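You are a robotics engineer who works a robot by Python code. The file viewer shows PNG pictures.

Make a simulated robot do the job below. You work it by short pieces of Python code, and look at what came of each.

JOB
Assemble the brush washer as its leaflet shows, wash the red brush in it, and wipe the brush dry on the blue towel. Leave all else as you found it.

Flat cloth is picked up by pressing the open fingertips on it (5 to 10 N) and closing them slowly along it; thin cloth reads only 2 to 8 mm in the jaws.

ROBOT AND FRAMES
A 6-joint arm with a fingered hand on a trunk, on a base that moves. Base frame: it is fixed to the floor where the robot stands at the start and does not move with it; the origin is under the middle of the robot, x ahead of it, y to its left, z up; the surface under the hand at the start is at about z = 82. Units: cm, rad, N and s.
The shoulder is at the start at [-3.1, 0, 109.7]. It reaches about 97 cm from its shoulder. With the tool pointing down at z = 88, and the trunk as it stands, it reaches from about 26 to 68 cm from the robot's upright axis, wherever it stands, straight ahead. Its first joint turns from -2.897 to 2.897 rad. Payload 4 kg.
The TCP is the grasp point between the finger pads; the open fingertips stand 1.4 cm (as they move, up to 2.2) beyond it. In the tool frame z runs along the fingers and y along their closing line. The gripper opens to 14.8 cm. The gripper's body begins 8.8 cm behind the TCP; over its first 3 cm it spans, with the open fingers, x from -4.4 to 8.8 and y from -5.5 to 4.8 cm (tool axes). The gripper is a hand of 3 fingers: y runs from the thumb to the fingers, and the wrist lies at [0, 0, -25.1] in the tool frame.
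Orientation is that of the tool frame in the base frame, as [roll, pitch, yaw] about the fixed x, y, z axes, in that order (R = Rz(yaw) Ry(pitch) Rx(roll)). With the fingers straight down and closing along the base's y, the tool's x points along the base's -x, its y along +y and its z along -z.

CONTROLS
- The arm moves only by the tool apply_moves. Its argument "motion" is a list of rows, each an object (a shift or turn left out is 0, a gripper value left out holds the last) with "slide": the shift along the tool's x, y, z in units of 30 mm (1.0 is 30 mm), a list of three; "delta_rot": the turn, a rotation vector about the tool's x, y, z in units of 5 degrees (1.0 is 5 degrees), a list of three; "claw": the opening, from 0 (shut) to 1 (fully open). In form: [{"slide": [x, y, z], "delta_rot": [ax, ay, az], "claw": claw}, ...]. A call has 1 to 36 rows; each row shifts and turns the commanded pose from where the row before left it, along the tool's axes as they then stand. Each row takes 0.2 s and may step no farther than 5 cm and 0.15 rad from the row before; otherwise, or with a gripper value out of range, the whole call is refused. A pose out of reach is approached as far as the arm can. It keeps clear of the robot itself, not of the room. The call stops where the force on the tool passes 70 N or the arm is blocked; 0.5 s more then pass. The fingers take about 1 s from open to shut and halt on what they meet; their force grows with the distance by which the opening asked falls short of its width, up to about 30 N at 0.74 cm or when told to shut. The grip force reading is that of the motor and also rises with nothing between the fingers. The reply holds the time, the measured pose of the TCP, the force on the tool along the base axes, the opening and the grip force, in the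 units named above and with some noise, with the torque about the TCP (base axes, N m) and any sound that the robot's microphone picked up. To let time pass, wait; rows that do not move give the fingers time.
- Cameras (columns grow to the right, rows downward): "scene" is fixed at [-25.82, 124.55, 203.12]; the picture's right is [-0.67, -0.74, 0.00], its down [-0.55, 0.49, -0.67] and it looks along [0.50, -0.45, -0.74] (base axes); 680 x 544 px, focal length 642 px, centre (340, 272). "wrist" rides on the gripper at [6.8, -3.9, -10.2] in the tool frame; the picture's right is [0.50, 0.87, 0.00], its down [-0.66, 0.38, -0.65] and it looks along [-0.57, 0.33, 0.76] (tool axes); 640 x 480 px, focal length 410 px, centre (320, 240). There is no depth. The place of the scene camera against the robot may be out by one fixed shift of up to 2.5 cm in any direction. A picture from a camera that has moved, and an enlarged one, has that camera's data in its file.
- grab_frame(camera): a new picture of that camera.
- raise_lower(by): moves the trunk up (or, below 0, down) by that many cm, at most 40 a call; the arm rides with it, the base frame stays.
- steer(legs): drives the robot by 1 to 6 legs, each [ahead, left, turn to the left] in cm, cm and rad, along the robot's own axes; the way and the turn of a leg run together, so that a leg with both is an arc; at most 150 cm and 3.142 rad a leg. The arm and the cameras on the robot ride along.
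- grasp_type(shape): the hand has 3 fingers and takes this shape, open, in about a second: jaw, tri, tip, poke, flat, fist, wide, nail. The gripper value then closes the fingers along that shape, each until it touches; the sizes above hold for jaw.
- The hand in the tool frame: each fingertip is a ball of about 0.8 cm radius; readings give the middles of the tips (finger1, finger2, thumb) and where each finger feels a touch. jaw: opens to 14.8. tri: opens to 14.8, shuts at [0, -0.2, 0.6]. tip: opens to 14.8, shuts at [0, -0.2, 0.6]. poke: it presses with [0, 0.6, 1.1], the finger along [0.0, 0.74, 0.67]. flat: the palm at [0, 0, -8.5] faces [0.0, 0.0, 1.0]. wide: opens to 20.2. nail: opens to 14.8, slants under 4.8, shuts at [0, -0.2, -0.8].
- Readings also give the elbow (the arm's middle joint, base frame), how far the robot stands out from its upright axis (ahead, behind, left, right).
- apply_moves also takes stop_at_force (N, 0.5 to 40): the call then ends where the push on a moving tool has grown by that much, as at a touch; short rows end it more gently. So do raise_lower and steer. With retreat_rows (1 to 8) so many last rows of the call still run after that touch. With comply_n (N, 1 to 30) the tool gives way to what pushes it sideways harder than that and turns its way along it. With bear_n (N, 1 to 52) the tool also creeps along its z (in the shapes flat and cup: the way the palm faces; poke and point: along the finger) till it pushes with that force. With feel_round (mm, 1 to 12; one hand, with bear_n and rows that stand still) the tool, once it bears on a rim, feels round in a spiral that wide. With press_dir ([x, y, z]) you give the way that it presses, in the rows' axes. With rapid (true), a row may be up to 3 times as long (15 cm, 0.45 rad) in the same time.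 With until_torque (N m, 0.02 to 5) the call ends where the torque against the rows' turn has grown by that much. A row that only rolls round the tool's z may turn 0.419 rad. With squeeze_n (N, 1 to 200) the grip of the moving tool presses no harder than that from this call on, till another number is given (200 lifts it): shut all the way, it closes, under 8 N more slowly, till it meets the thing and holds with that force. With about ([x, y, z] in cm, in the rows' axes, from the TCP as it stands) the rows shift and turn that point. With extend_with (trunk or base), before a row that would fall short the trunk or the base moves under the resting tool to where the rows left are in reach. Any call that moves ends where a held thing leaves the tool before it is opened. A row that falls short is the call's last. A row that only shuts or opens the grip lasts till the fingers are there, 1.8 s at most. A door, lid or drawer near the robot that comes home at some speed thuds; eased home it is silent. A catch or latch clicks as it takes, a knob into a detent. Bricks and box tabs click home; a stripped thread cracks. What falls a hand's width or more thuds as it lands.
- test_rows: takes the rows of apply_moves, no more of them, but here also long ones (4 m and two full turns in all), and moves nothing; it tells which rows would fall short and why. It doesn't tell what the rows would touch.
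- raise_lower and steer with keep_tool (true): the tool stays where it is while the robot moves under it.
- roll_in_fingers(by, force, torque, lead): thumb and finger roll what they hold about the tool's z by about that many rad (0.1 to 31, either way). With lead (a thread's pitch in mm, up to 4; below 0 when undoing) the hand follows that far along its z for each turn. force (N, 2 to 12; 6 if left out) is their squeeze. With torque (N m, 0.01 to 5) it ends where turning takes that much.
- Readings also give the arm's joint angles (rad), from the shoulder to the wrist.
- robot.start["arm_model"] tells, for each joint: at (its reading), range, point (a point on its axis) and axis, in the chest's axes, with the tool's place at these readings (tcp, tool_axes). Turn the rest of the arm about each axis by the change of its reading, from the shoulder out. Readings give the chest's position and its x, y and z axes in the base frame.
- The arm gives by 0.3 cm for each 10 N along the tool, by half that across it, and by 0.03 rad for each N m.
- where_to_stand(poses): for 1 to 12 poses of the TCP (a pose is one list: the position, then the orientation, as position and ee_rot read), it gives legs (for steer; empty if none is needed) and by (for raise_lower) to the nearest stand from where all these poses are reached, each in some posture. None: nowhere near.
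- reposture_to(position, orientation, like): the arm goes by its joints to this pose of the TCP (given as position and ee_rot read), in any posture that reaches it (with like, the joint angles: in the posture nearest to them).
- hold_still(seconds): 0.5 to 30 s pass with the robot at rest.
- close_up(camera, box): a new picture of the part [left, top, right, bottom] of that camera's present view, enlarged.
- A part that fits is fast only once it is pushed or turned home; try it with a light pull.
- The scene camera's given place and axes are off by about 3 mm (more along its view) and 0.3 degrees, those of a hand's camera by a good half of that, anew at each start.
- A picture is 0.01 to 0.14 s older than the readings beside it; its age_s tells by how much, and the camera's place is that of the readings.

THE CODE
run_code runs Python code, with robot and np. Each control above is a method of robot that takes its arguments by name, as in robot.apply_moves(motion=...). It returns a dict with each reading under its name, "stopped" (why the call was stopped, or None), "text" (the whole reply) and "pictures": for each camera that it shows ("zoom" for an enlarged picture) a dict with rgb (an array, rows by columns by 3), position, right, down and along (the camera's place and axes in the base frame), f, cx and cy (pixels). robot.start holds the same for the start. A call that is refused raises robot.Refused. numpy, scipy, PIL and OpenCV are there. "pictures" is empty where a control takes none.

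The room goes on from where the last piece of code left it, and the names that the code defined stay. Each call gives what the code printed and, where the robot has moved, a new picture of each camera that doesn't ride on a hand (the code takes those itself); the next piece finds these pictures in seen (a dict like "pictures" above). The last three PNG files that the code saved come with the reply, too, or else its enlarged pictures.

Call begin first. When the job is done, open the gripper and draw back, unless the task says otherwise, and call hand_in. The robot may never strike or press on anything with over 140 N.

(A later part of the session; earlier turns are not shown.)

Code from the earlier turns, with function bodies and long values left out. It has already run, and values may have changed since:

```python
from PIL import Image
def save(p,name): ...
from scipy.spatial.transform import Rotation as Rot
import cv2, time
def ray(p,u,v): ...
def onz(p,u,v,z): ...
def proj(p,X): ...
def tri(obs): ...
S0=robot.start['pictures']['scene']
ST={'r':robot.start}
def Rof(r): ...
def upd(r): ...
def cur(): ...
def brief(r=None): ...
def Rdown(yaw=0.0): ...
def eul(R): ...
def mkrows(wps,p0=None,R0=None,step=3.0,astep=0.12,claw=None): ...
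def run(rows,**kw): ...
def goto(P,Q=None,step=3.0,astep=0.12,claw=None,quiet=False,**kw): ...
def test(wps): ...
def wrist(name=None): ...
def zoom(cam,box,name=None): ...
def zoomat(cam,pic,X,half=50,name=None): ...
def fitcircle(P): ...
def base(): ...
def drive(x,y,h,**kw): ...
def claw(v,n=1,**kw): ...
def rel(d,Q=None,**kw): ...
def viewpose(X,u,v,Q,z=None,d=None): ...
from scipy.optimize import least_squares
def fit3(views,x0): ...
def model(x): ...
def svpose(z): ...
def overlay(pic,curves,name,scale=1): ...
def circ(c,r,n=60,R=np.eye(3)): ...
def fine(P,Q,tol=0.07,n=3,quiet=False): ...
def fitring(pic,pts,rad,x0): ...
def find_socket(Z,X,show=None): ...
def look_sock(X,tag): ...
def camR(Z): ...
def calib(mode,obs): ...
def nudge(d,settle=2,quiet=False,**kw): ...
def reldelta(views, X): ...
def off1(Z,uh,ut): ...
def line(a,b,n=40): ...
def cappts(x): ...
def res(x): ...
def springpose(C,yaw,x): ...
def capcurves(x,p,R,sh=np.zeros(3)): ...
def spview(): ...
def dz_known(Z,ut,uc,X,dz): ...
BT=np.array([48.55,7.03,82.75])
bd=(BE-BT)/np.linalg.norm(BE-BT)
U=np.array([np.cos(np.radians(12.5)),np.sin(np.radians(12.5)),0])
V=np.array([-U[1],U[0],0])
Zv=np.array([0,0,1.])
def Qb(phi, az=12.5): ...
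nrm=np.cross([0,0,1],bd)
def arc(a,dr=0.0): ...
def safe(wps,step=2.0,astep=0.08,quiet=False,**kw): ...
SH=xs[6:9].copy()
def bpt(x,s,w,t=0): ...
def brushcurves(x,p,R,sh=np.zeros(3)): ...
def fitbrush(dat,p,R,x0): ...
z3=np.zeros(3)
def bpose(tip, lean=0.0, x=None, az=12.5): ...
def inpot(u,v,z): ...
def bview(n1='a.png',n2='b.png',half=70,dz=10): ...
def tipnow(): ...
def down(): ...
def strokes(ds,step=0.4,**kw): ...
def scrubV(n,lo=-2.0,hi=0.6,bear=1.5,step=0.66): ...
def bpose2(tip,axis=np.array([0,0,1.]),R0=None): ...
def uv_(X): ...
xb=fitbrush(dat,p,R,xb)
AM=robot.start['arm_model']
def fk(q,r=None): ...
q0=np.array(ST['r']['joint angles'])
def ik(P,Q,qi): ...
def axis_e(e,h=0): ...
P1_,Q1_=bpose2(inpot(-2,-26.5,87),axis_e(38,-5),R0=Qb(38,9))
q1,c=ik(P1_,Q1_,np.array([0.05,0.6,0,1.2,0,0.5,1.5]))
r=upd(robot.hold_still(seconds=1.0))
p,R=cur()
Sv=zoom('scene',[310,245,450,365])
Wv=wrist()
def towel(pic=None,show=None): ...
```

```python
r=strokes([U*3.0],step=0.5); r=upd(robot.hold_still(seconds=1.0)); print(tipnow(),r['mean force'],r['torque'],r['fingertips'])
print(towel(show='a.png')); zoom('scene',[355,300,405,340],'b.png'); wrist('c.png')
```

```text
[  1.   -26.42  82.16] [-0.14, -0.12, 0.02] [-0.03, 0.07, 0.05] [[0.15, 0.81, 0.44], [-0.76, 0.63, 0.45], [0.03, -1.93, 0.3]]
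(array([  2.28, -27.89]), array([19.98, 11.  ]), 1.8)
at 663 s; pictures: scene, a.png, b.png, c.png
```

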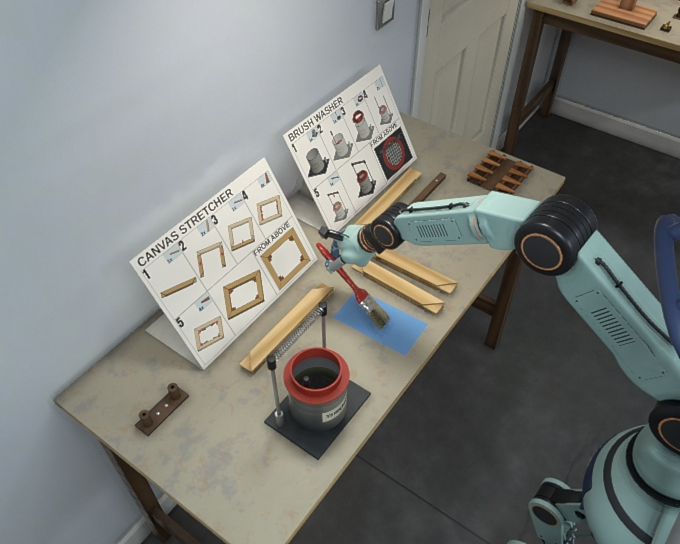

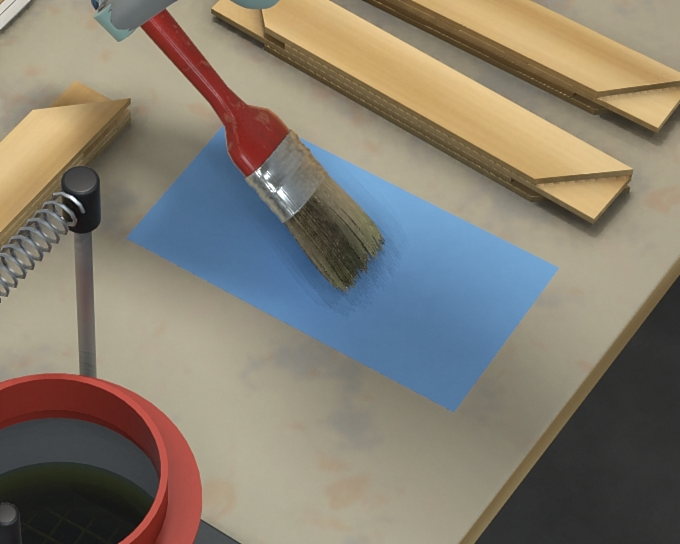

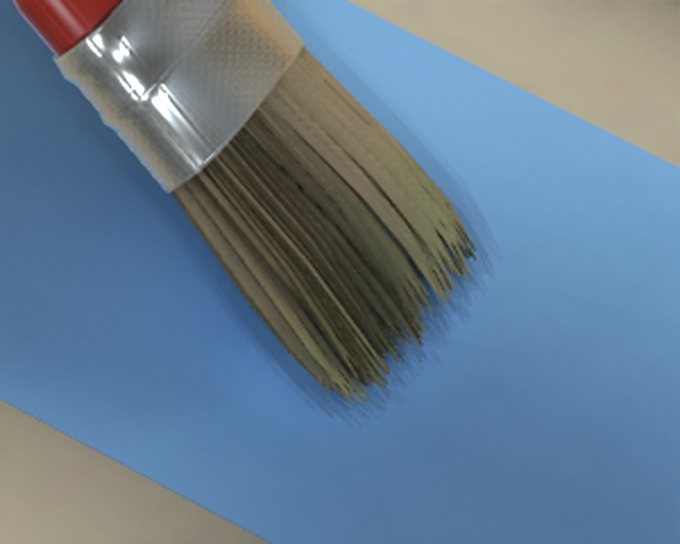

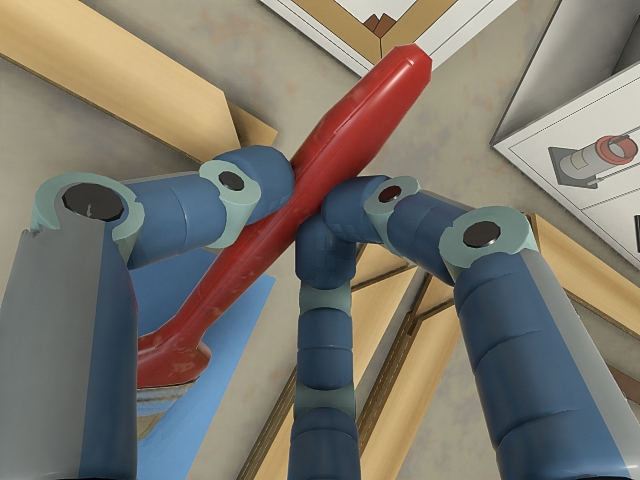

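```python
ZW=cur()[0][2]
def wipe(u0,u1,v,z,step=1.5):
    # move the TCP so that the modelled tip goes from u0 to u1 at TCP height z
    p,R=cur(); t=tipnow(); a=p+U*(u0-t[0])+V*(v-t[1]); b=p+U*(u1-t[0])+V*(v-t[1])
    up=p.copy(); up[2]=z+1.8; a1=a.copy(); a1[2]=z+1.8; a[2]=z; b[2]=z
    run(mkrows([(up,None),(a1,None)],step=1.8)+[{}])
    run(mkrows([(a,None)],step=0.45)+[{}]*2)
    r0=upd(robot.hold_still(seconds=0.8)); b=cur()[0]+U*(u1-u0)
    r=run(mkrows([(b,None)],step=step)); r=upd(robot.hold_still(seconds=0.8))
    print('Fz',r0['mean force'][2],r['mean force'][2],'z',r0['position'][2],r['position'][2],tipnow(),r['finger_gap'],r['fingertips'],towel()); return r
wipe(-3.5,7.5,-26.6,ZW+0.1)
def bristles(name=None,half=20):
    p,R=cur(); return zoomat('scene',S0,p+R@bpt(xb,3,0)+SH-V*0.7,half,name)
towel(show='a.png'); bristles('b.png')
```

```text
Fz 0.3 0.05 z 95.3 95.35 [  7.35 -26.42  82.38] 1.97 [[0.27, 0.78, 0.39], [-0.76, 0.63, 0.45], [0.03, -1.93, 0.3]] (array([  7.72, -26.91]), array([16.6 , 10.98]), 20.1)
at 669 s; pictures: scene, a.png, b.png
```

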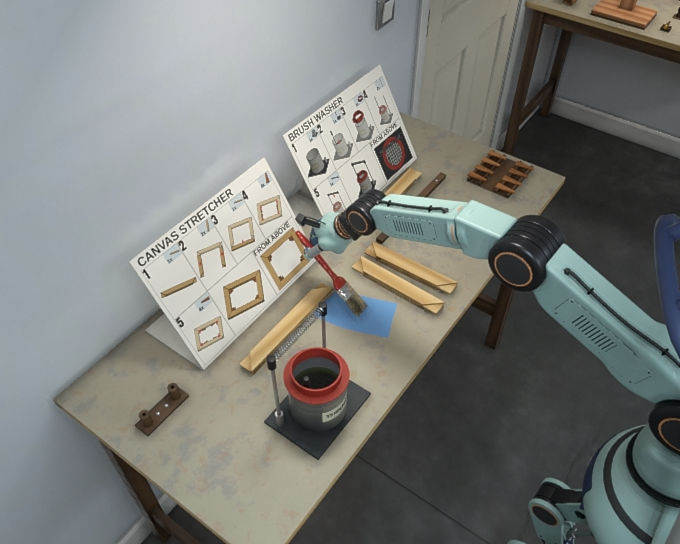

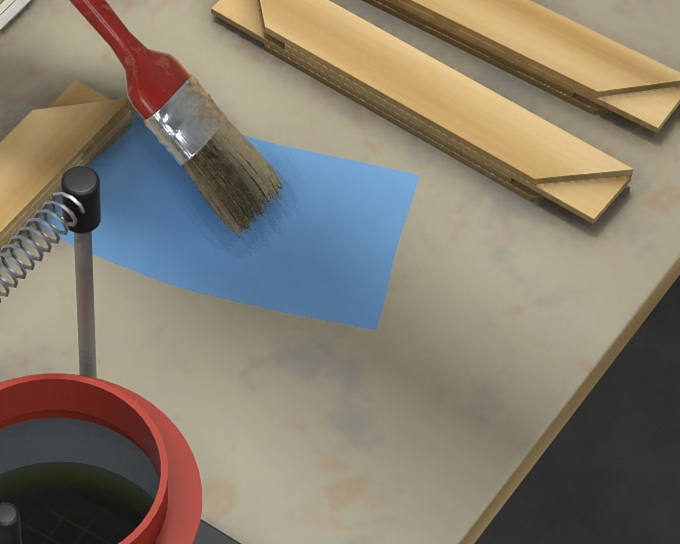

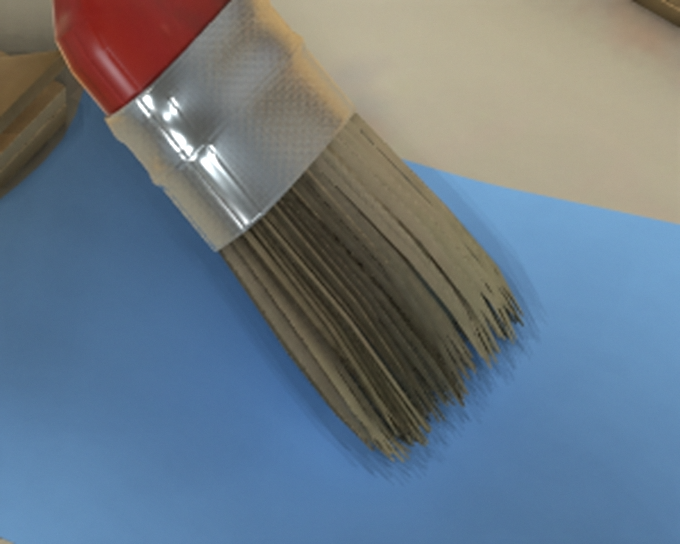

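```python
r=strokes([U*-3.0],step=0.5); r=upd(robot.hold_still(seconds=0.8)); print(tipnow(),r['mean force'],r['torque'],r['fingertips'],towel(show='a.png'))
r=strokes([U*-3.0],step=0.5); r=upd(robot.hold_still(seconds=0.8)); print(tipnow(),r['mean force'],r['torque'],r['fingertips'],towel(show='b.png'))
bristles('c.png')
```

```text
[  4.28 -26.65  82.17] [0.42, 0.15, 0.42] [-0.03, 0.05, -0.03] [[0.27, 0.78, 0.39], [-0.76, 0.63, 0.45], [0.03, -1.93, 0.3]] (array([  7.2 , -27.31]), array([18.25, 11.58]), 11.8)
[  1.27 -26.56  82.2 ] [0.04, -0.16, 0.39] [0.0, 0.06, 0.02] [[0.27, 0.78, 0.39], [-0.76, 0.63, 0.45], [0.03, -1.93, 0.3]] (array([  5.26, -27.53]), array([19.08, 10.98]), 9.4)
at 674 s; pictures: scene, a.png, b.png, c.png
```

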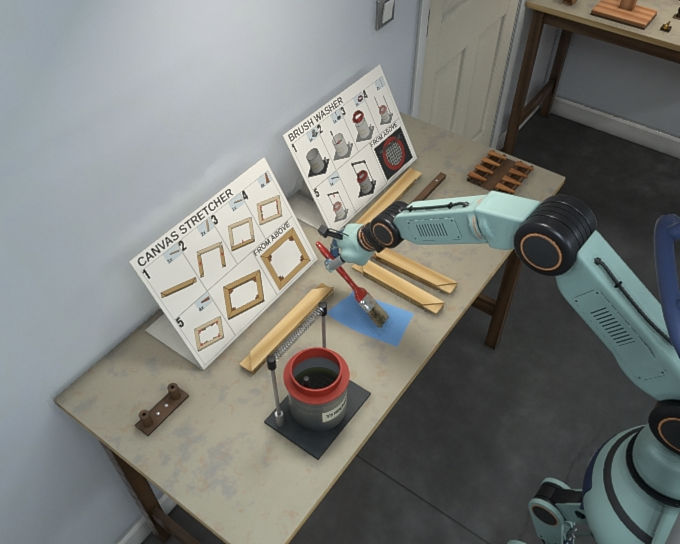

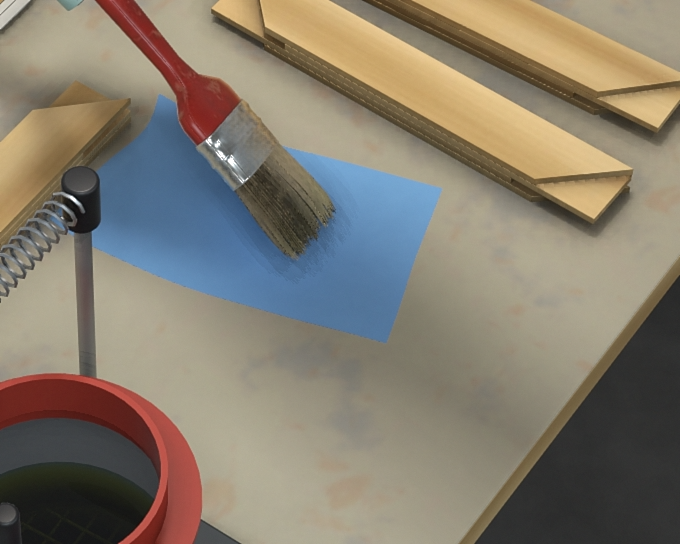

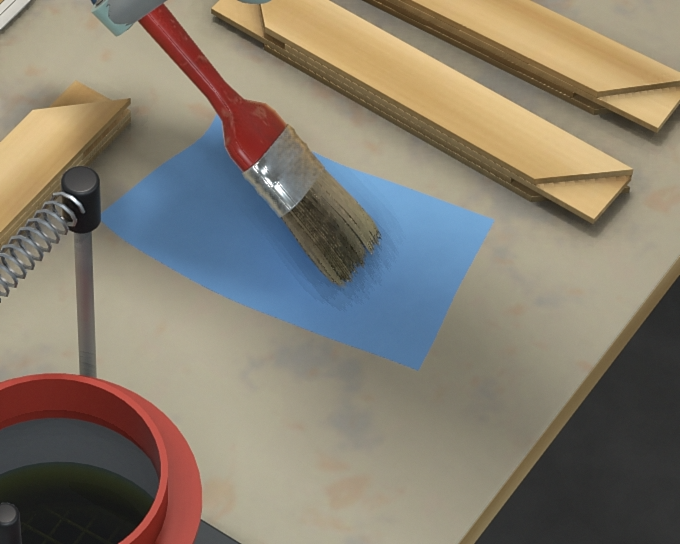

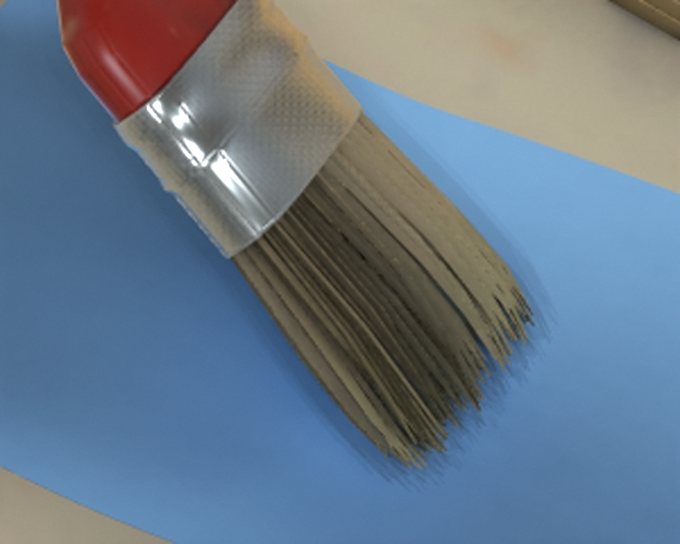

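```python
def tint():
    p,R=cur(); Z=zoomat('scene',S0,p+R@bpt(xb,3,0)+SH-V*0.7,20); im=Z['rgb'].astype(float)
    m=(im[...,0]>im[...,2]+8)&(im[...,0]<im[...,1]*1.35)&(im[...,0]>45)
    m[:240]=False; m=cv2.erode(m.astype(np.uint8),np.ones((7,7),np.uint8))
    n,lab,st,cen=cv2.connectedComponentsWithStats(m); k=1+np.argmin([np.hypot(*(cen[i]-[390,330])) if st[i,4]>3000 else 1e9 for i in range(1,n)])
    ys,xs_=np.nonzero(lab==k); s=xs_*0.62+ys*0.78; out=[]
    for lo,hi in ((0,25),(60,100)):
        sel=(s>=np.percentile(s,lo))&(s<=np.percentile(s,hi)); c=im[ys[sel],xs_[sel]].mean(0); out.append((c.round(1),round(c[1]/c[0],3)))
    return Z,out
Z,o=tint(); print(o)
r=strokes([U*-3.5],step=0.5); r=upd(robot.hold_still(seconds=0.8)); print(tipnow(),r['mean force'],r['torque'],r['fingertips'],towel(show='a.png'))
Z,o=tint(); print(o); save(Z,'b.png')
```

```text
[(array([77.4, 71. , 56.3]), np.float64(0.917)), (array([85.4, 81.3, 63.7]), np.float64(0.952))]
[ -2.19 -26.7   82.17] [0.15, 0.32, 0.14] [-0.04, 0.04, 0.01] [[0.27, 0.78, 0.39], [-0.76, 0.63, 0.45], [0.03, -1.93, 0.3]] (array([  1.93, -28.21]), array([19.18, 11.12]), 4.2)
[(array([77.5, 71.2, 56.5]), np.float64(0.919)), (array([85.7, 81.6, 63.9]), np.float64(0.952))]
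at 677 s; pictures: scene, a.png, b.png
```

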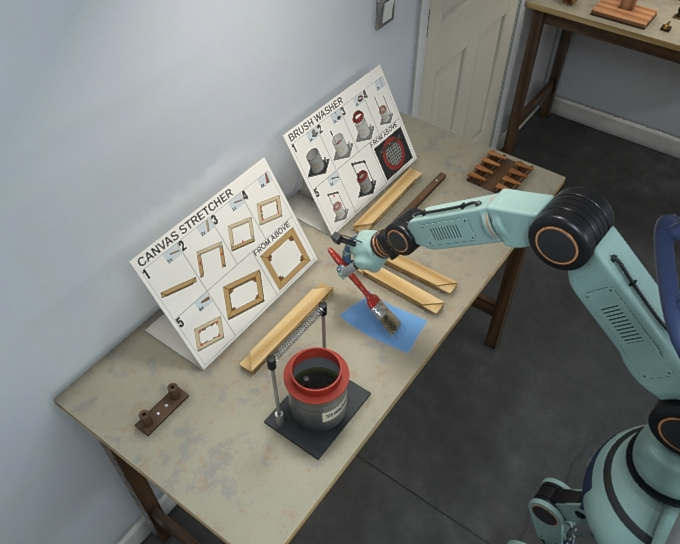

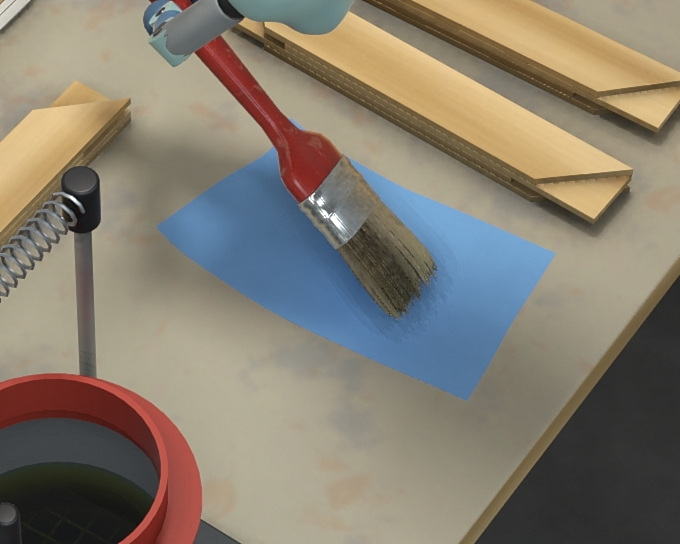

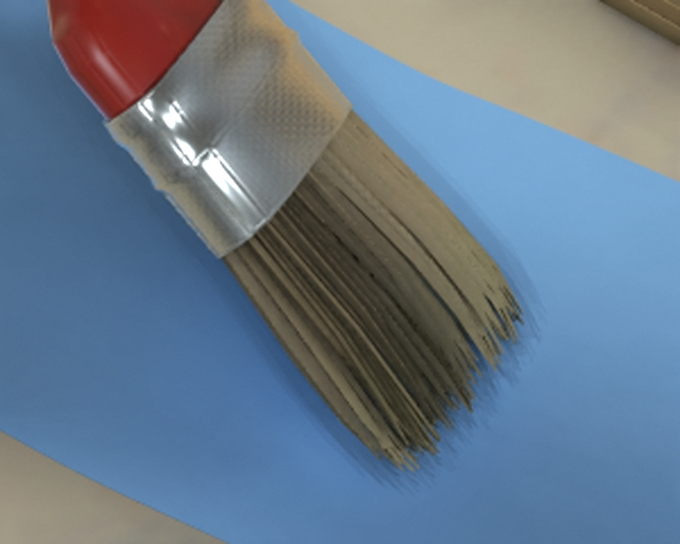

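```python
nudge([0,0,0.15])
for d in (3.0,-3.0,3.0,-3.0):
    r=strokes([U*d],step=1.0); r=upd(robot.hold_still(seconds=0.8)); Z,o=tint(); print(tipnow(),r['mean force'][2],towel(),o[0][1],o[1][1],o[1][0])
towel(show='a.png'); save(Z,'b.png'); print(r['fingertips'])
```

```text
t 677.2 pos [48.43, 55.43, 95.37] rot [3.022, -0.668, 0.345] F [-1.1, -0.4, 0.0] T [-0.02, -0.01, -0.03] gap 1.97 grip 23.8 stop None
[  0.82 -26.48  82.53] -0.47 (array([  4.41, -28.24]), array([19.15, 11.18]), 4.4) 0.921 0.954 [86.  82.1 65.3]
[ -2.07 -26.75  82.31] -0.19 (array([  1.99, -28.58]), array([19.17, 11.23]), 2.3) 0.919 0.951 [85.9 81.8 64.2]
[  0.84 -26.61  82.3 ] 0.33 (array([  4.37, -28.84]), array([19.2 , 11.58]), -0.1) 0.921 0.955 [86.  82.1 65.3]
[ -2.2  -26.41  82.43] 0.01 (array([  1.84, -29.05]), array([19.2 , 11.59]), -0.9) 0.92 0.952 [85.6 81.5 63.8]
[[0.27, 0.78, 0.39], [-0.76, 0.63, 0.45], [0.03, -1.93, 0.3]]
at 684 s; pictures: scene, a.png, b.png
```

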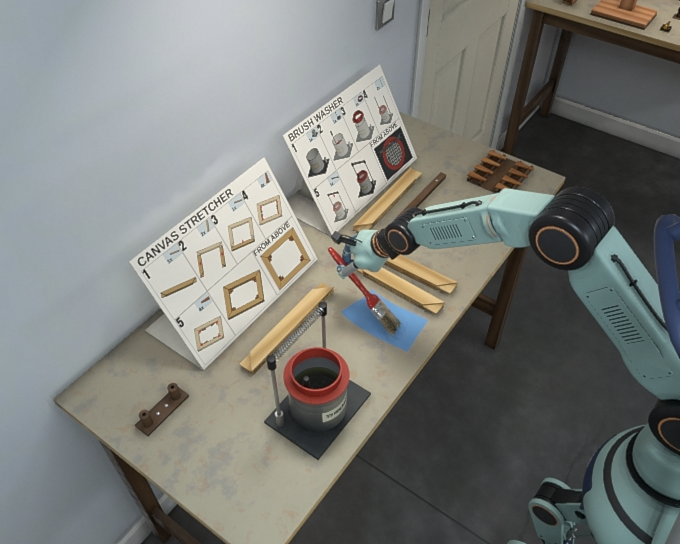

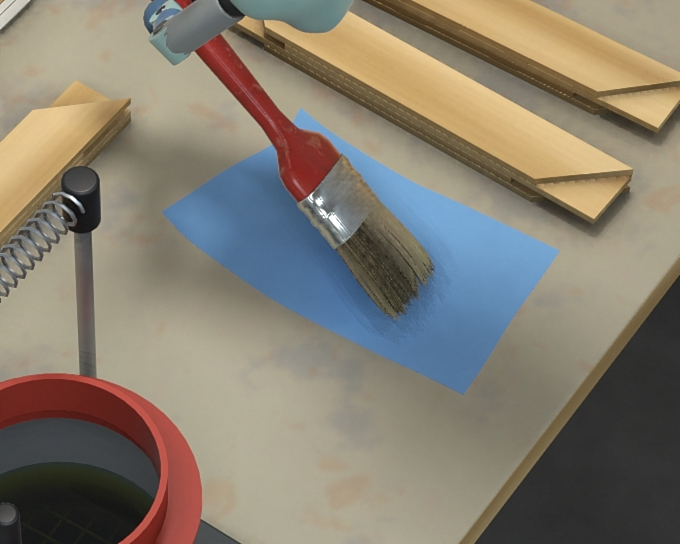

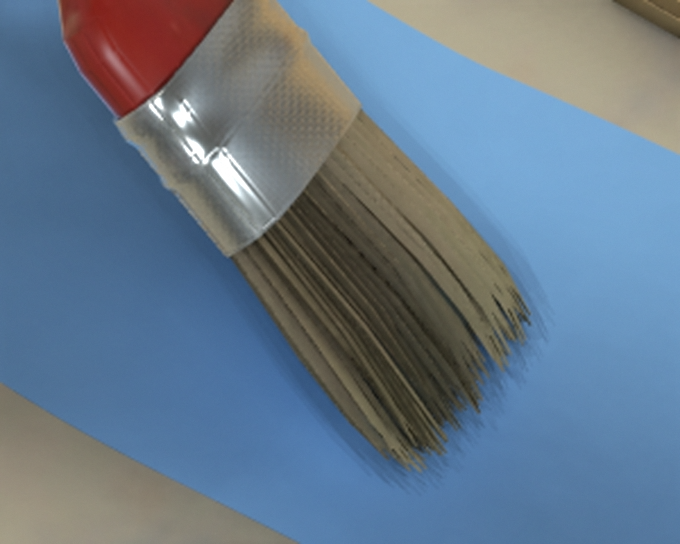

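```python
im=Sv['rgb'].astype(float)
for nm,(u,v) in dict(base=(368,312),tip=(415,358),tip2=(390,392)).items():
    c=im[v-5:v+6,u-5:u+6].reshape(-1,3).mean(0); print('wet',nm,c,c[1]/c[0])
Zn=zoom('scene',[310,245,450,365]); im=Zn['rgb'].astype(float)
for nm,(u,v) in dict(base=(370,312),tip=(417,358),tip2=(392,392)).items():
    c=im[v-5:v+6,u-5:u+6].reshape(-1,3).mean(0); print('now',nm,c,c[1]/c[0])
prev=towel()[0]
for k in range(4):
    nudge([0,0,0.17],quiet=True)
    for d in (3.0,-3.0):
        r=strokes([U*d],step=1.0); r=upd(robot.hold_still(seconds=0.8)); Z,o=tint(); tw=towel(); print(tipnow(),r['mean force'][2],'follow',round((tw[0][0]-prev[0])/d,2),tw,o[0][1],o[1][1]); prev=tw[0]
towel(show='a.png'); save(Z,'b.png')
```

```text
wet base [106.69  99.39  80.83] 0.931598109845844
wet tip [99.52 99.6  75.43] 1.000747384155456
wet tip2 [60.31 59.92 42.49] 0.9934228555768704
now base [100.48  93.44  76.32] 0.9299226846520808
now tip [99.5  95.62 75.56] 0.9610432760196029
now tip2 [68.74 65.14 49.48] 0.9476974870746664
[  0.87 -26.49  82.53] -0.14 follow 1.02 (array([  4.9 , -29.13]), array([19.2 , 11.57]), -2.4) 0.917 0.951
[ -2.16 -26.47  82.6 ] -0.22 follow 0.92 (array([  2.13, -29.57]), array([19.19, 11.58]), -7.1) 0.917 0.924
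[  0.98 -26.51  82.81] -0.54 follow 0.38 (array([  3.28, -29.52]), array([19.19, 11.59]), -8.0) 0.916 0.923
[ -2.16 -26.59  82.81] -0.42 follow 0.34 (array([  2.25, -29.7 ]), array([19.21, 11.59]), -7.1) 0.917 0.923
[  0.74 -26.58  82.96] -0.4 follow 0.42 (array([  3.5 , -29.76]), array([19.16, 11.59]), -7.3) 0.916 0.923
[ -2.38 -26.68  83.03] -0.35 follow 0.25 (array([  2.76, -29.84]), array([19.17, 11.58]), -7.3) 0.917 0.923
[  0.72 -26.6   83.18] -0.24 follow 0.83 (array([  5.26, -30.07]), array([19.15, 11.6 ]), -8.7) 0.916 0.923
[ -2.25 -26.51  83.23] -0.45 follow 0.1 (array([  4.95, -30.06]), array([19.19, 11.57]), -8.5) 0.917 0.923
at 702 s; pictures: scene, a.png, b.png
```

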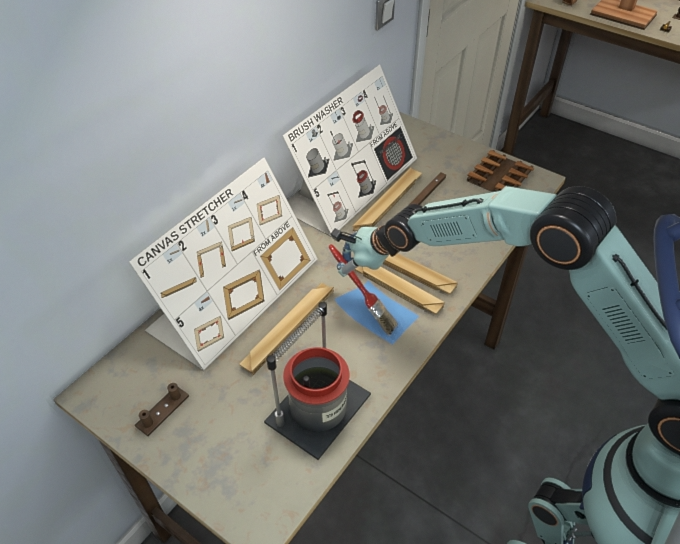

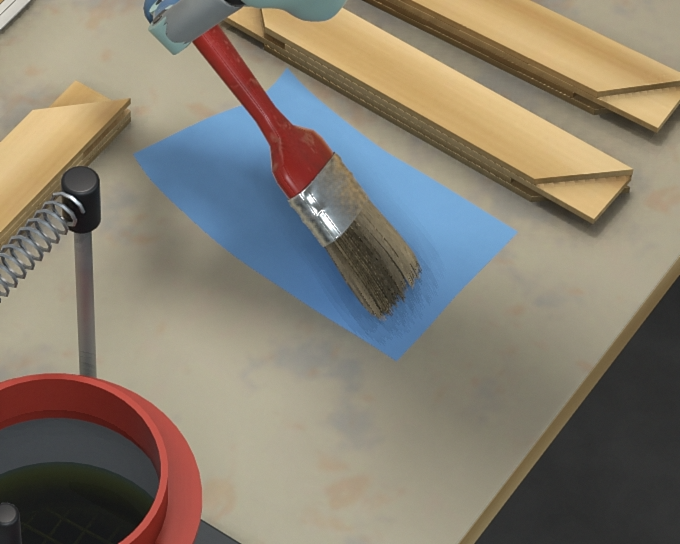

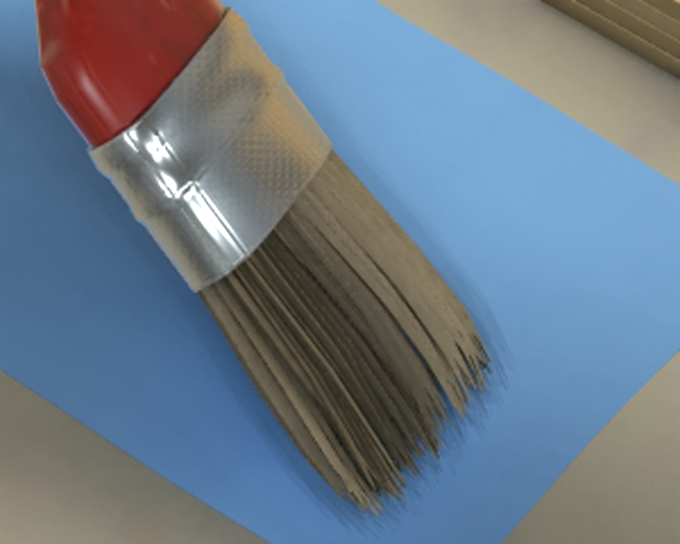

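```python
def tipto(u,v,z,step=1.2,settle=1):
    t=tipnow(); return run(mkrows([(cur()[0]+U*(u-t[0])+V*(v-t[1])+Zv*(z-t[2]),None)],step=step)+[{}]*settle)
tipto(-2.2,-26.5,85.3); tipto(6.5,-28.3,85.3); tipto(6.5,-28.3,82.45,step=0.4,settle=3)
r=upd(robot.hold_still(seconds=0.8)); print(tipnow(),r['mean force'],towel())
r=strokes([U*-2.0+V*2.6],step=0.5); r=upd(robot.hold_still(seconds=0.8)); print(tipnow(),r['mean force'],r['fingertips'],towel(show='a.png'))
wrist('b.png')
```

```text
[  6.42 -28.42  82.33] [0.2, 0.39, 0.54] (array([  4.92, -30.06]), array([19.15, 11.61]), -8.6)
[  4.47 -25.9   82.36] [-0.15, -0.22, -0.05] [[0.15, 0.78, 0.46], [-0.76, 0.63, 0.45], [0.03, -1.93, 0.3]] (array([  4.02, -29.33]), array([19.17, 11.63]), -8.0)
at 710 s; pictures: scene, a.png, b.png
```

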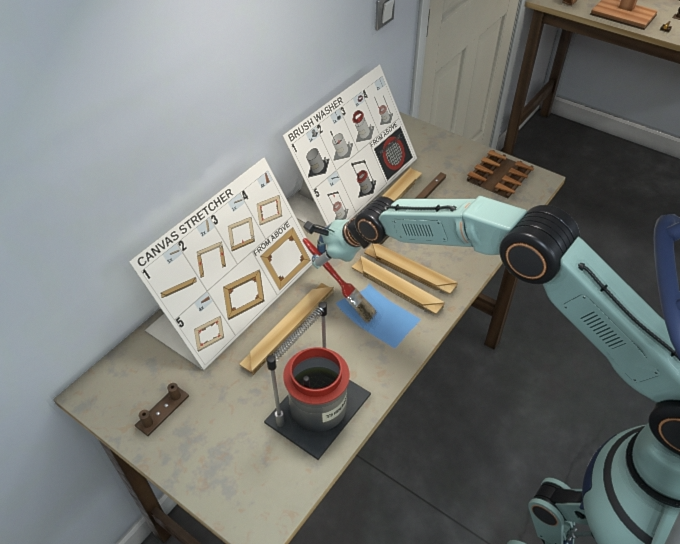

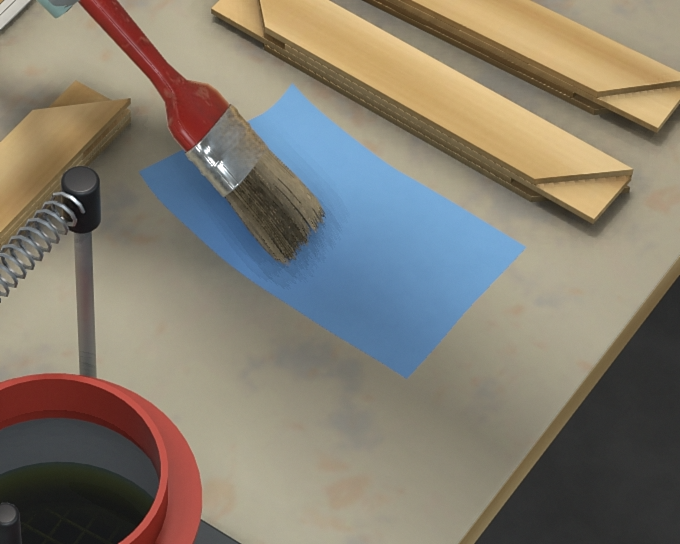

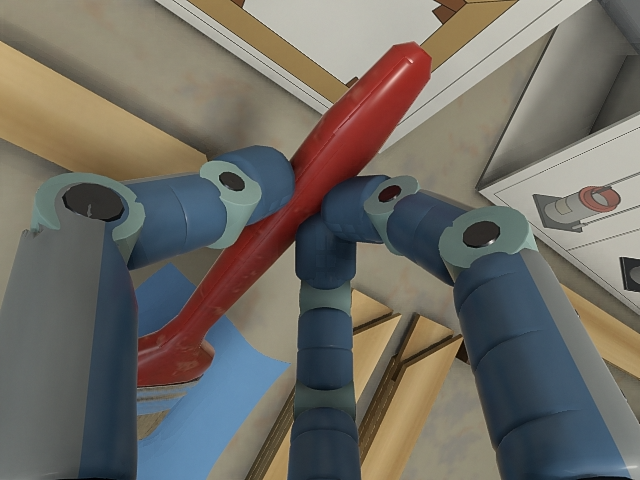

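```python
T0=np.array([2.94,-27.4]); slip=0; tot=0
for k in range(12):
    c,wh,ang=towel(); e=T0-c
    d=np.array([4.0*np.sign(e[0] if abs(e[0])>0.1 else 1),np.clip(1.5*e[1],-2,2)])
    s=c+np.array([1.0,0.9])-d/2
    t=tipnow(); tipto(t[0],t[1],84.8,settle=0); tipto(s[0],s[1],84.8); tipto(s[0],s[1],82.65,step=0.45,settle=2)
    r=strokes([U*d[0]+V*d[1]],step=0.9); r=upd(robot.hold_still(seconds=0.6))
    c2,wh,ang=towel(); slip+=np.linalg.norm(d-(c2-c)); tot+=np.linalg.norm(d)
    print(k,d,'Fz',r['mean force'][2],c2,wh,ang,r['finger_gap'],tint()[1][1][1])
    if np.linalg.norm(T0-c2)>4 or r['finger_gap']<1.7: break
print(slip,tot,r['fingertips']); towel(show='a.png'); bristles('b.png'); wrist('c.png')
```

```text
0 [-4.  2.] Fz -0.17 [  0.47 -27.96] [19.19 11.59] -26.7 1.92 0.924
1 [4.   0.84] Fz -0.17 [  1.62 -27.9 ] [19.19 11.59] -20.4 1.92 0.924
2 [4.   0.78] Fz 0.2 [  2.71 -28.1 ] [19.19 11.59] -17.3 1.92 0.922
3 [4.   1.05] Fz 0.0 [  3.63 -28.21] [19.21 11.58] -14.2 1.92 0.922
4 [-4.    1.22] Fz -0.21 [  0.34 -27.43] [19.18 11.59] -25.2 1.92 0.923
5 [4.   0.05] Fz -0.15 [  2.54 -27.74] [19.24 11.59] -22.7 1.92 0.924
6 [4.   0.51] Fz 0.04 [  3.55 -27.88] [19.17 11.57] -20.3 1.92 0.922
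7 [-4.    0.72] Fz 0.43 [  0.14 -27.88] [19.18 11.6 ] -19.3 1.92 0.927
8 [4.   0.72] Fz -0.17 [  1.05 -27.95] [19.17 11.6 ] -18.0 1.92 0.922
9 [4.   0.83] Fz 0.26 [  3.88 -27.41] [19.21 11.58] -1.5 1.92 0.925
10 [-4.    0.02] Fz -0.21 [  0.24 -26.98] [19.2  11.58] -17.7 1.92 0.927
11 [ 4.   -0.63] Fz -0.23 [  2.96 -27.71] [19.21 11.6 ] -12.4 1.92 0.923
22.97889636465507 49.24542955313232 [[0.02, 0.83, 0.39], [-0.88, 0.66, 0.39], [-0.01, -1.84, 0.31]]
at 777 s; pictures: scene, a.png, b.png, c.png
```

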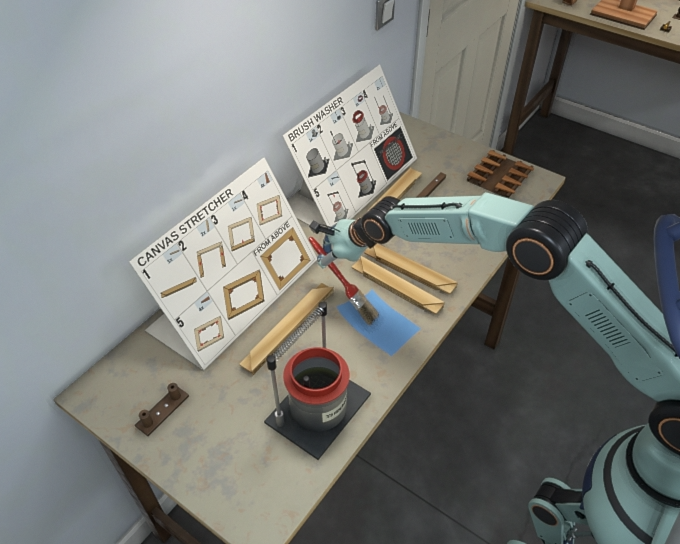

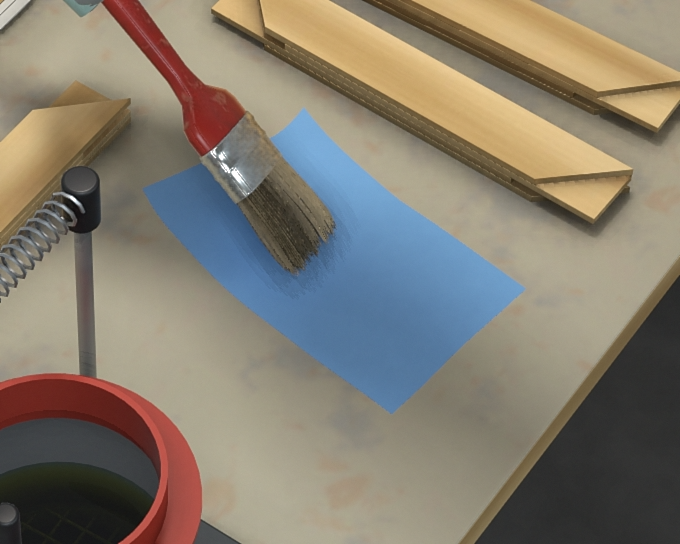

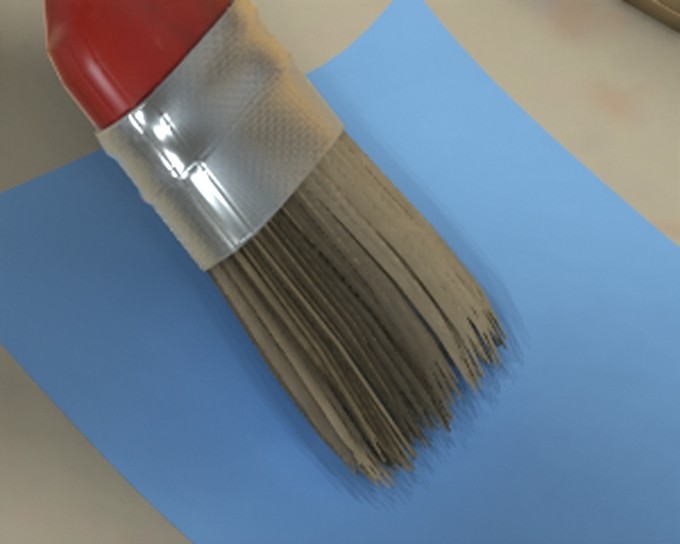

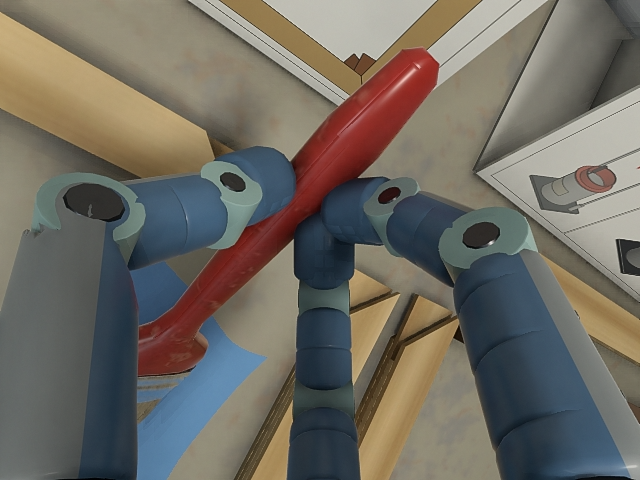

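```python
rel([0,0,5],step=0.8); r=upd(robot.hold_still(seconds=2)); print(r['fingertips'],r.get('touch'),r['mean force'],r['joint angles'])
p,R=cur(); Sv=zoomat('scene',S0,p+R@bpt(xb,12.5,0)+SH,58); Wv=wrist(); overlay(Sv,brushcurves(xb,p,R,SH),'a.png'); overlay(Wv,brushcurves(xb,p,R),'b.png')
print(towel(show='c.png'))
```

```text
t 778.5 pos [53.81, 56.79, 100.95] rot [3.027, -0.668, 0.345] F [-0.3, 0.0, -1.1] T [0.02, -0.05, 0.0] gap 1.92 grip 23.1 stop None
[[0.02, 0.83, 0.39], [-0.88, 0.66, 0.39], [-0.01, -1.84, 0.31]] [None, None, [-0.08, -1.45, 0.51]] [-0.05, -0.06, -0.72] [0.058, 0.703, 0.0, 1.14, 0.021, 0.468, 1.41]
(array([  3.47, -27.44]), array([19.2 , 11.57]), -11.0)
at 780 s; pictures: scene, a.png, b.png, c.png
```

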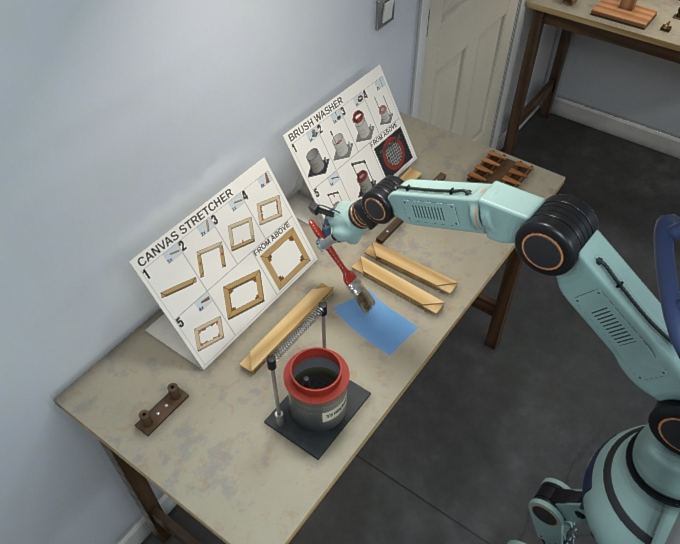

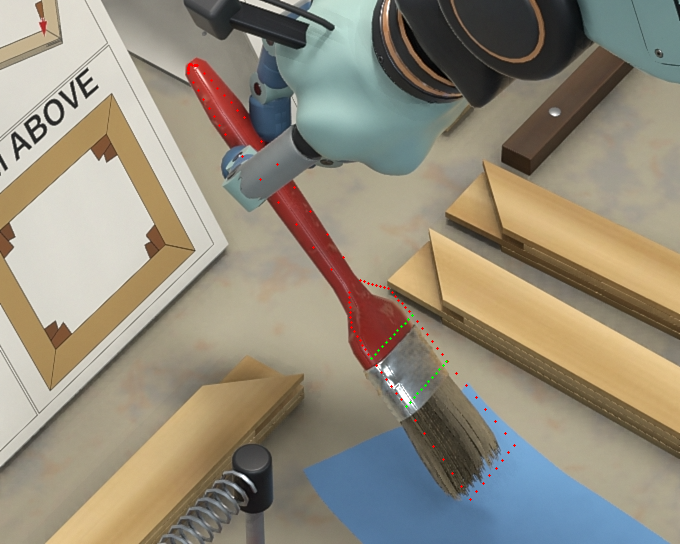

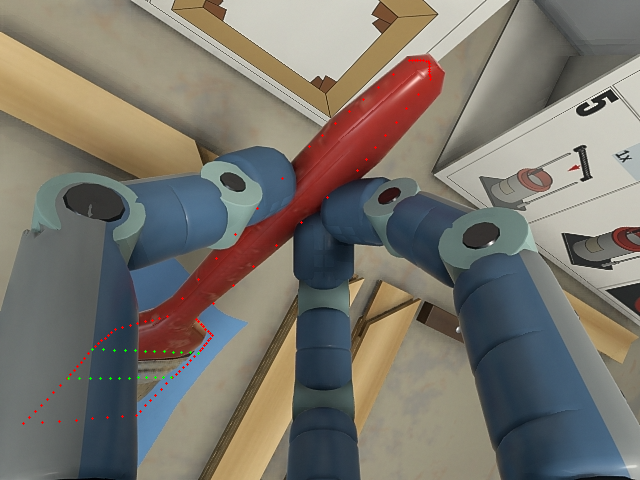

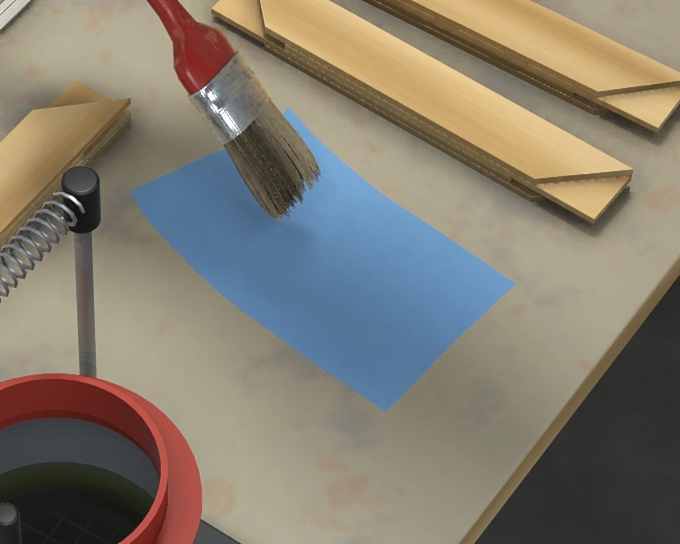

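```python
dat=[(Sv,SH,(25,0),(195,63),3),(Sv,SH,(8.4,-2.45),(367,369),4),(Sv,SH,(8.4,2.45),(409,325),5),(Sv,SH,(5.5,-2.5),(403,419),4),(Sv,SH,(5.5,2.5),(443,376),6),(Sv,SH,(0,0),(483,478),5),
     (Wv,z3,(25,0),(428,68),5),(Wv,z3,(8.4,2.45),(203,345),4),(Wv,z3,(11.5,0),(183,305),5)]
xb=fitbrush(dat,p,R,xb); print(tipnow())
Rb=Rot.from_rotvec(xb[3:6]).as_matrix()
def bfull(tip,e,h,tw=0.0):
    # brush heading h (deg from U), elevation e, left twisted by tw degrees
    a=axis_e(e,h); y=np.array([0,0,0.]); d=axis_e(0,h); y=np.cross(d,Zv); z=np.cross(a,y)
    B=np.array([a,y,z]).T@Rot.from_euler('x',np.radians(tw)).as_matrix(); Q=B@Rb.T
    return np.array(tip,float)-Q@bpt(xb,0,0),Q
tw0=np.degrees(xb[3])
BT0=BT-0.25*nrm; print(uv_(BT0), np.degrees(np.arctan2(bd[1],bd[0]))-12.5)
r=safe([bfull(inpot(-3,-28,90),28,0,tw0)],step=1.2,astep=0.05)
r=safe([bfull(inpot(-1,-38,91),26,45,tw0)],step=1.2,astep=0.05)
p,R=cur(); print(uv_(p),uv_(p+R@bpt(xb,25,0)))
```

```text
[-0.43 -0.71  0.71] [19.9   5.    8.96] [-0.1   0.88 -0.2  -0.67 -0.42 -1.04 -0.97 -1.07 -0.56 -1.64 -0.34  0.21
 -0.95  0.68 -1.   -0.38 -0.44  1.28 -0.87  0.93  0.35]
[  3.92 -26.32  86.91]
[  2.72 -75.71  82.75] 91.19662616951445
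t 782.0 pos [50.08, 55.69, 99.95] rot [3.056, -0.421, 0.409] F [1.4, 0.3, -0.5] T [0.01, -0.03, 0.02] gap 1.92 grip 23.9 stop None
[0.073, 0.728, 0.0, 1.023, 0.049, 0.81, 1.297]
t 785.5 pos [47.0, 57.65, 100.41] rot [3.059, -0.393, 1.185] F [0.7, -0.5, -0.3] T [0.04, -0.03, -0.01] gap 1.92 grip 24.6 stop None
[0.14, 0.773, 0.0, 0.915, 0.377, 1.072, 0.339]
[ 11.91 -25.96 100.41] [ 14.74 -22.26 101.93]
at 786 s; pictures: scene
```

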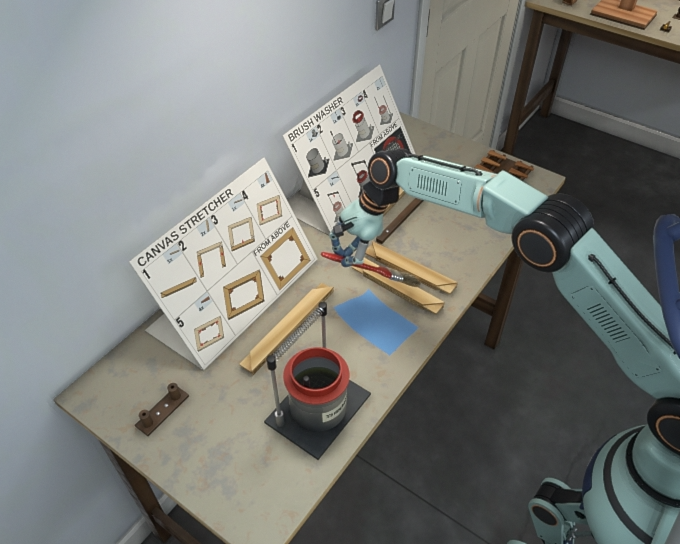

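```python
drive(-12,13,0.216)
r=safe([bfull(BT0+[0,0,5],22,91.2,tw0*0.6)],step=1.2,astep=0.05); r=upd(robot.hold_still(seconds=0.6)); print(r['fingertips'])
p,R=cur(); Sv=zoomat('scene',S0,p+R@bpt(xb,12.5,0)+SH,50); Wv=wrist(); overlay(Sv,brushcurves(xb,p,R,SH),'a.png'); overlay(Wv,brushcurves(xb,p,R),'b.png')
```

```text
t 788.9 pos [56.96, 25.09, 100.43] rot [3.06, -0.391, 1.177] F [-0.1, -0.6, -0.4] T [0.03, -0.06, 0.04] gap 1.92 grip 24.7 stop None
base [-11.67, 12.68, 0.209]
t 791.9 pos [48.51, 25.27, 97.32] rot [2.975, -0.333, 1.74] F [0.6, 0.0, -0.8] T [-0.04, 0.01, 0.04] gap 0.56 grip 0.1 stop stopped in row 13: the held thing left the tool; the commanded pose is now the measured one
[0.141, 0.613, 0.0, 1.307, 0.445, 0.976, -0.309]
[[0.62, 0.3, 0.73], [-0.68, 0.42, 0.78], [-0.02, -0.82, 0.73]]
at 793 s; pictures: scene, a.png, b.png
```

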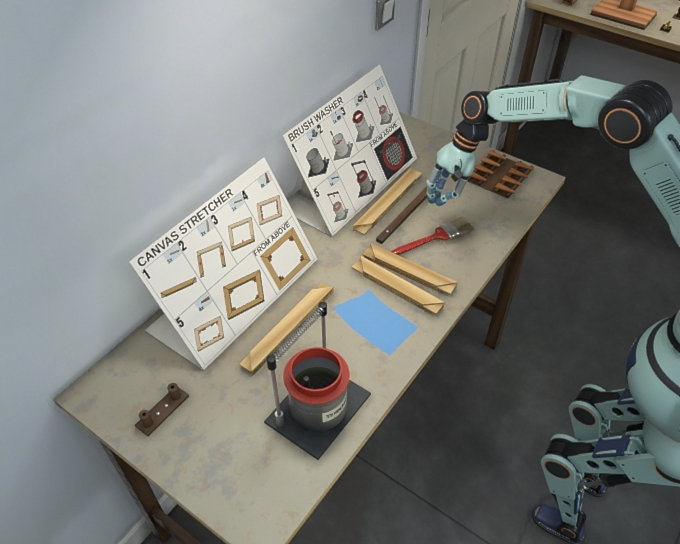

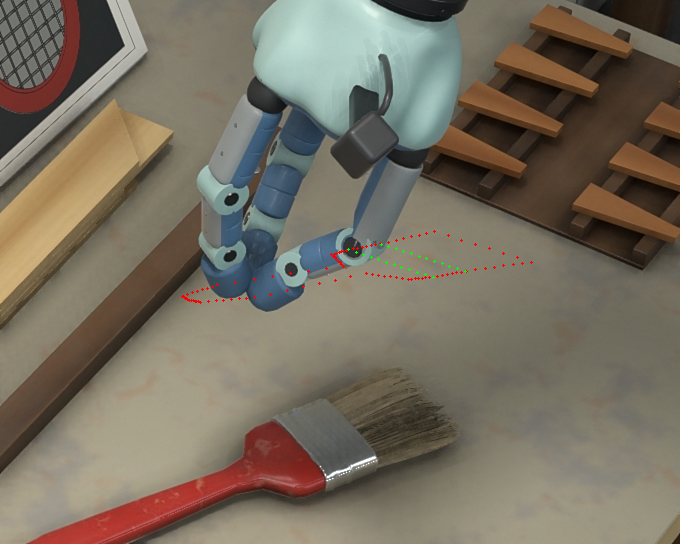

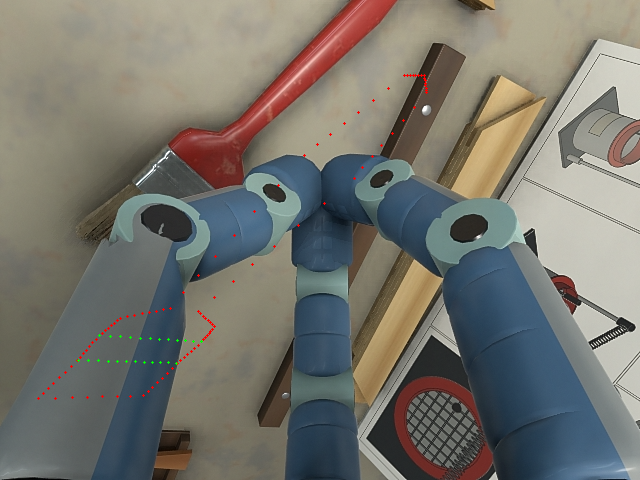

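```python
print(ST['r']['text'][-300:])
goto([44,24,104],Rdown(np.radians(-110)),claw=1.0)
Q=Rdown(np.radians(-130)); P=viewpose([49,25,82.5],320,160,Q,z=100); goto(P,Q); upd(robot.hold_still(seconds=0.6)); D1=wrist('a.png')
Q=Rdown(np.radians(-40)); P=viewpose([49,25,82.5],320,190,Q,z=100); goto(P,Q); upd(robot.hold_still(seconds=0.6)); D2=wrist('b.png')
Sn=robot.grab_frame(camera='scene')['pictures']['scene']
box=(slice(140,330),slice(330,540))
Image.fromarray(cv2.resize(np.hstack([S0['rgb'][box],Sn['rgb'][box]]),None,fx=3,fy=3,interpolation=cv2.INTER_CUBIC)).save('c.png')
```

```text
45, 0.976, -0.309]
elbow: [13.72, 14.57, 134.02]
trunk travel left (down, up): [-24.9, 6.8]
robot x, y, heading: [-11.68, 12.7, 0.209]
stands out: [64.9, 29.3, 36.7, 26.0]
chest position: [-17.77, 11.43, 110.12]
chest axes: [[0.9664, 0.2052, -0.155], [-0.2077, 0.9782, 0.0], [0.1516, 0.0322, 0.9879]]
t 794.3 pos [44.18, 23.96, 104.03] rot [3.14, 0.004, 1.222] F [-0.3, -0.2, 0.1] T [0.01, -0.02, -0.01] gap 14.75 grip 0.1 stop None
t 795.6 pos [50.27, 33.08, 100.14] rot [-3.14, 0.003, 0.871] F [-0.8, 0.1, -0.1] T [0.02, -0.01, -0.01] gap 14.75 grip 0.1 stop None
t 799.6 pos [38.17, 26.62, 99.9] rot [3.136, -0.003, 2.446] F [0.3, -0.3, -0.2] T [0.02, 0.01, -0.01] gap 14.75 grip 0.1 stop None
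at 800 s; pictures: scene, a.png, b.png, c.png
```

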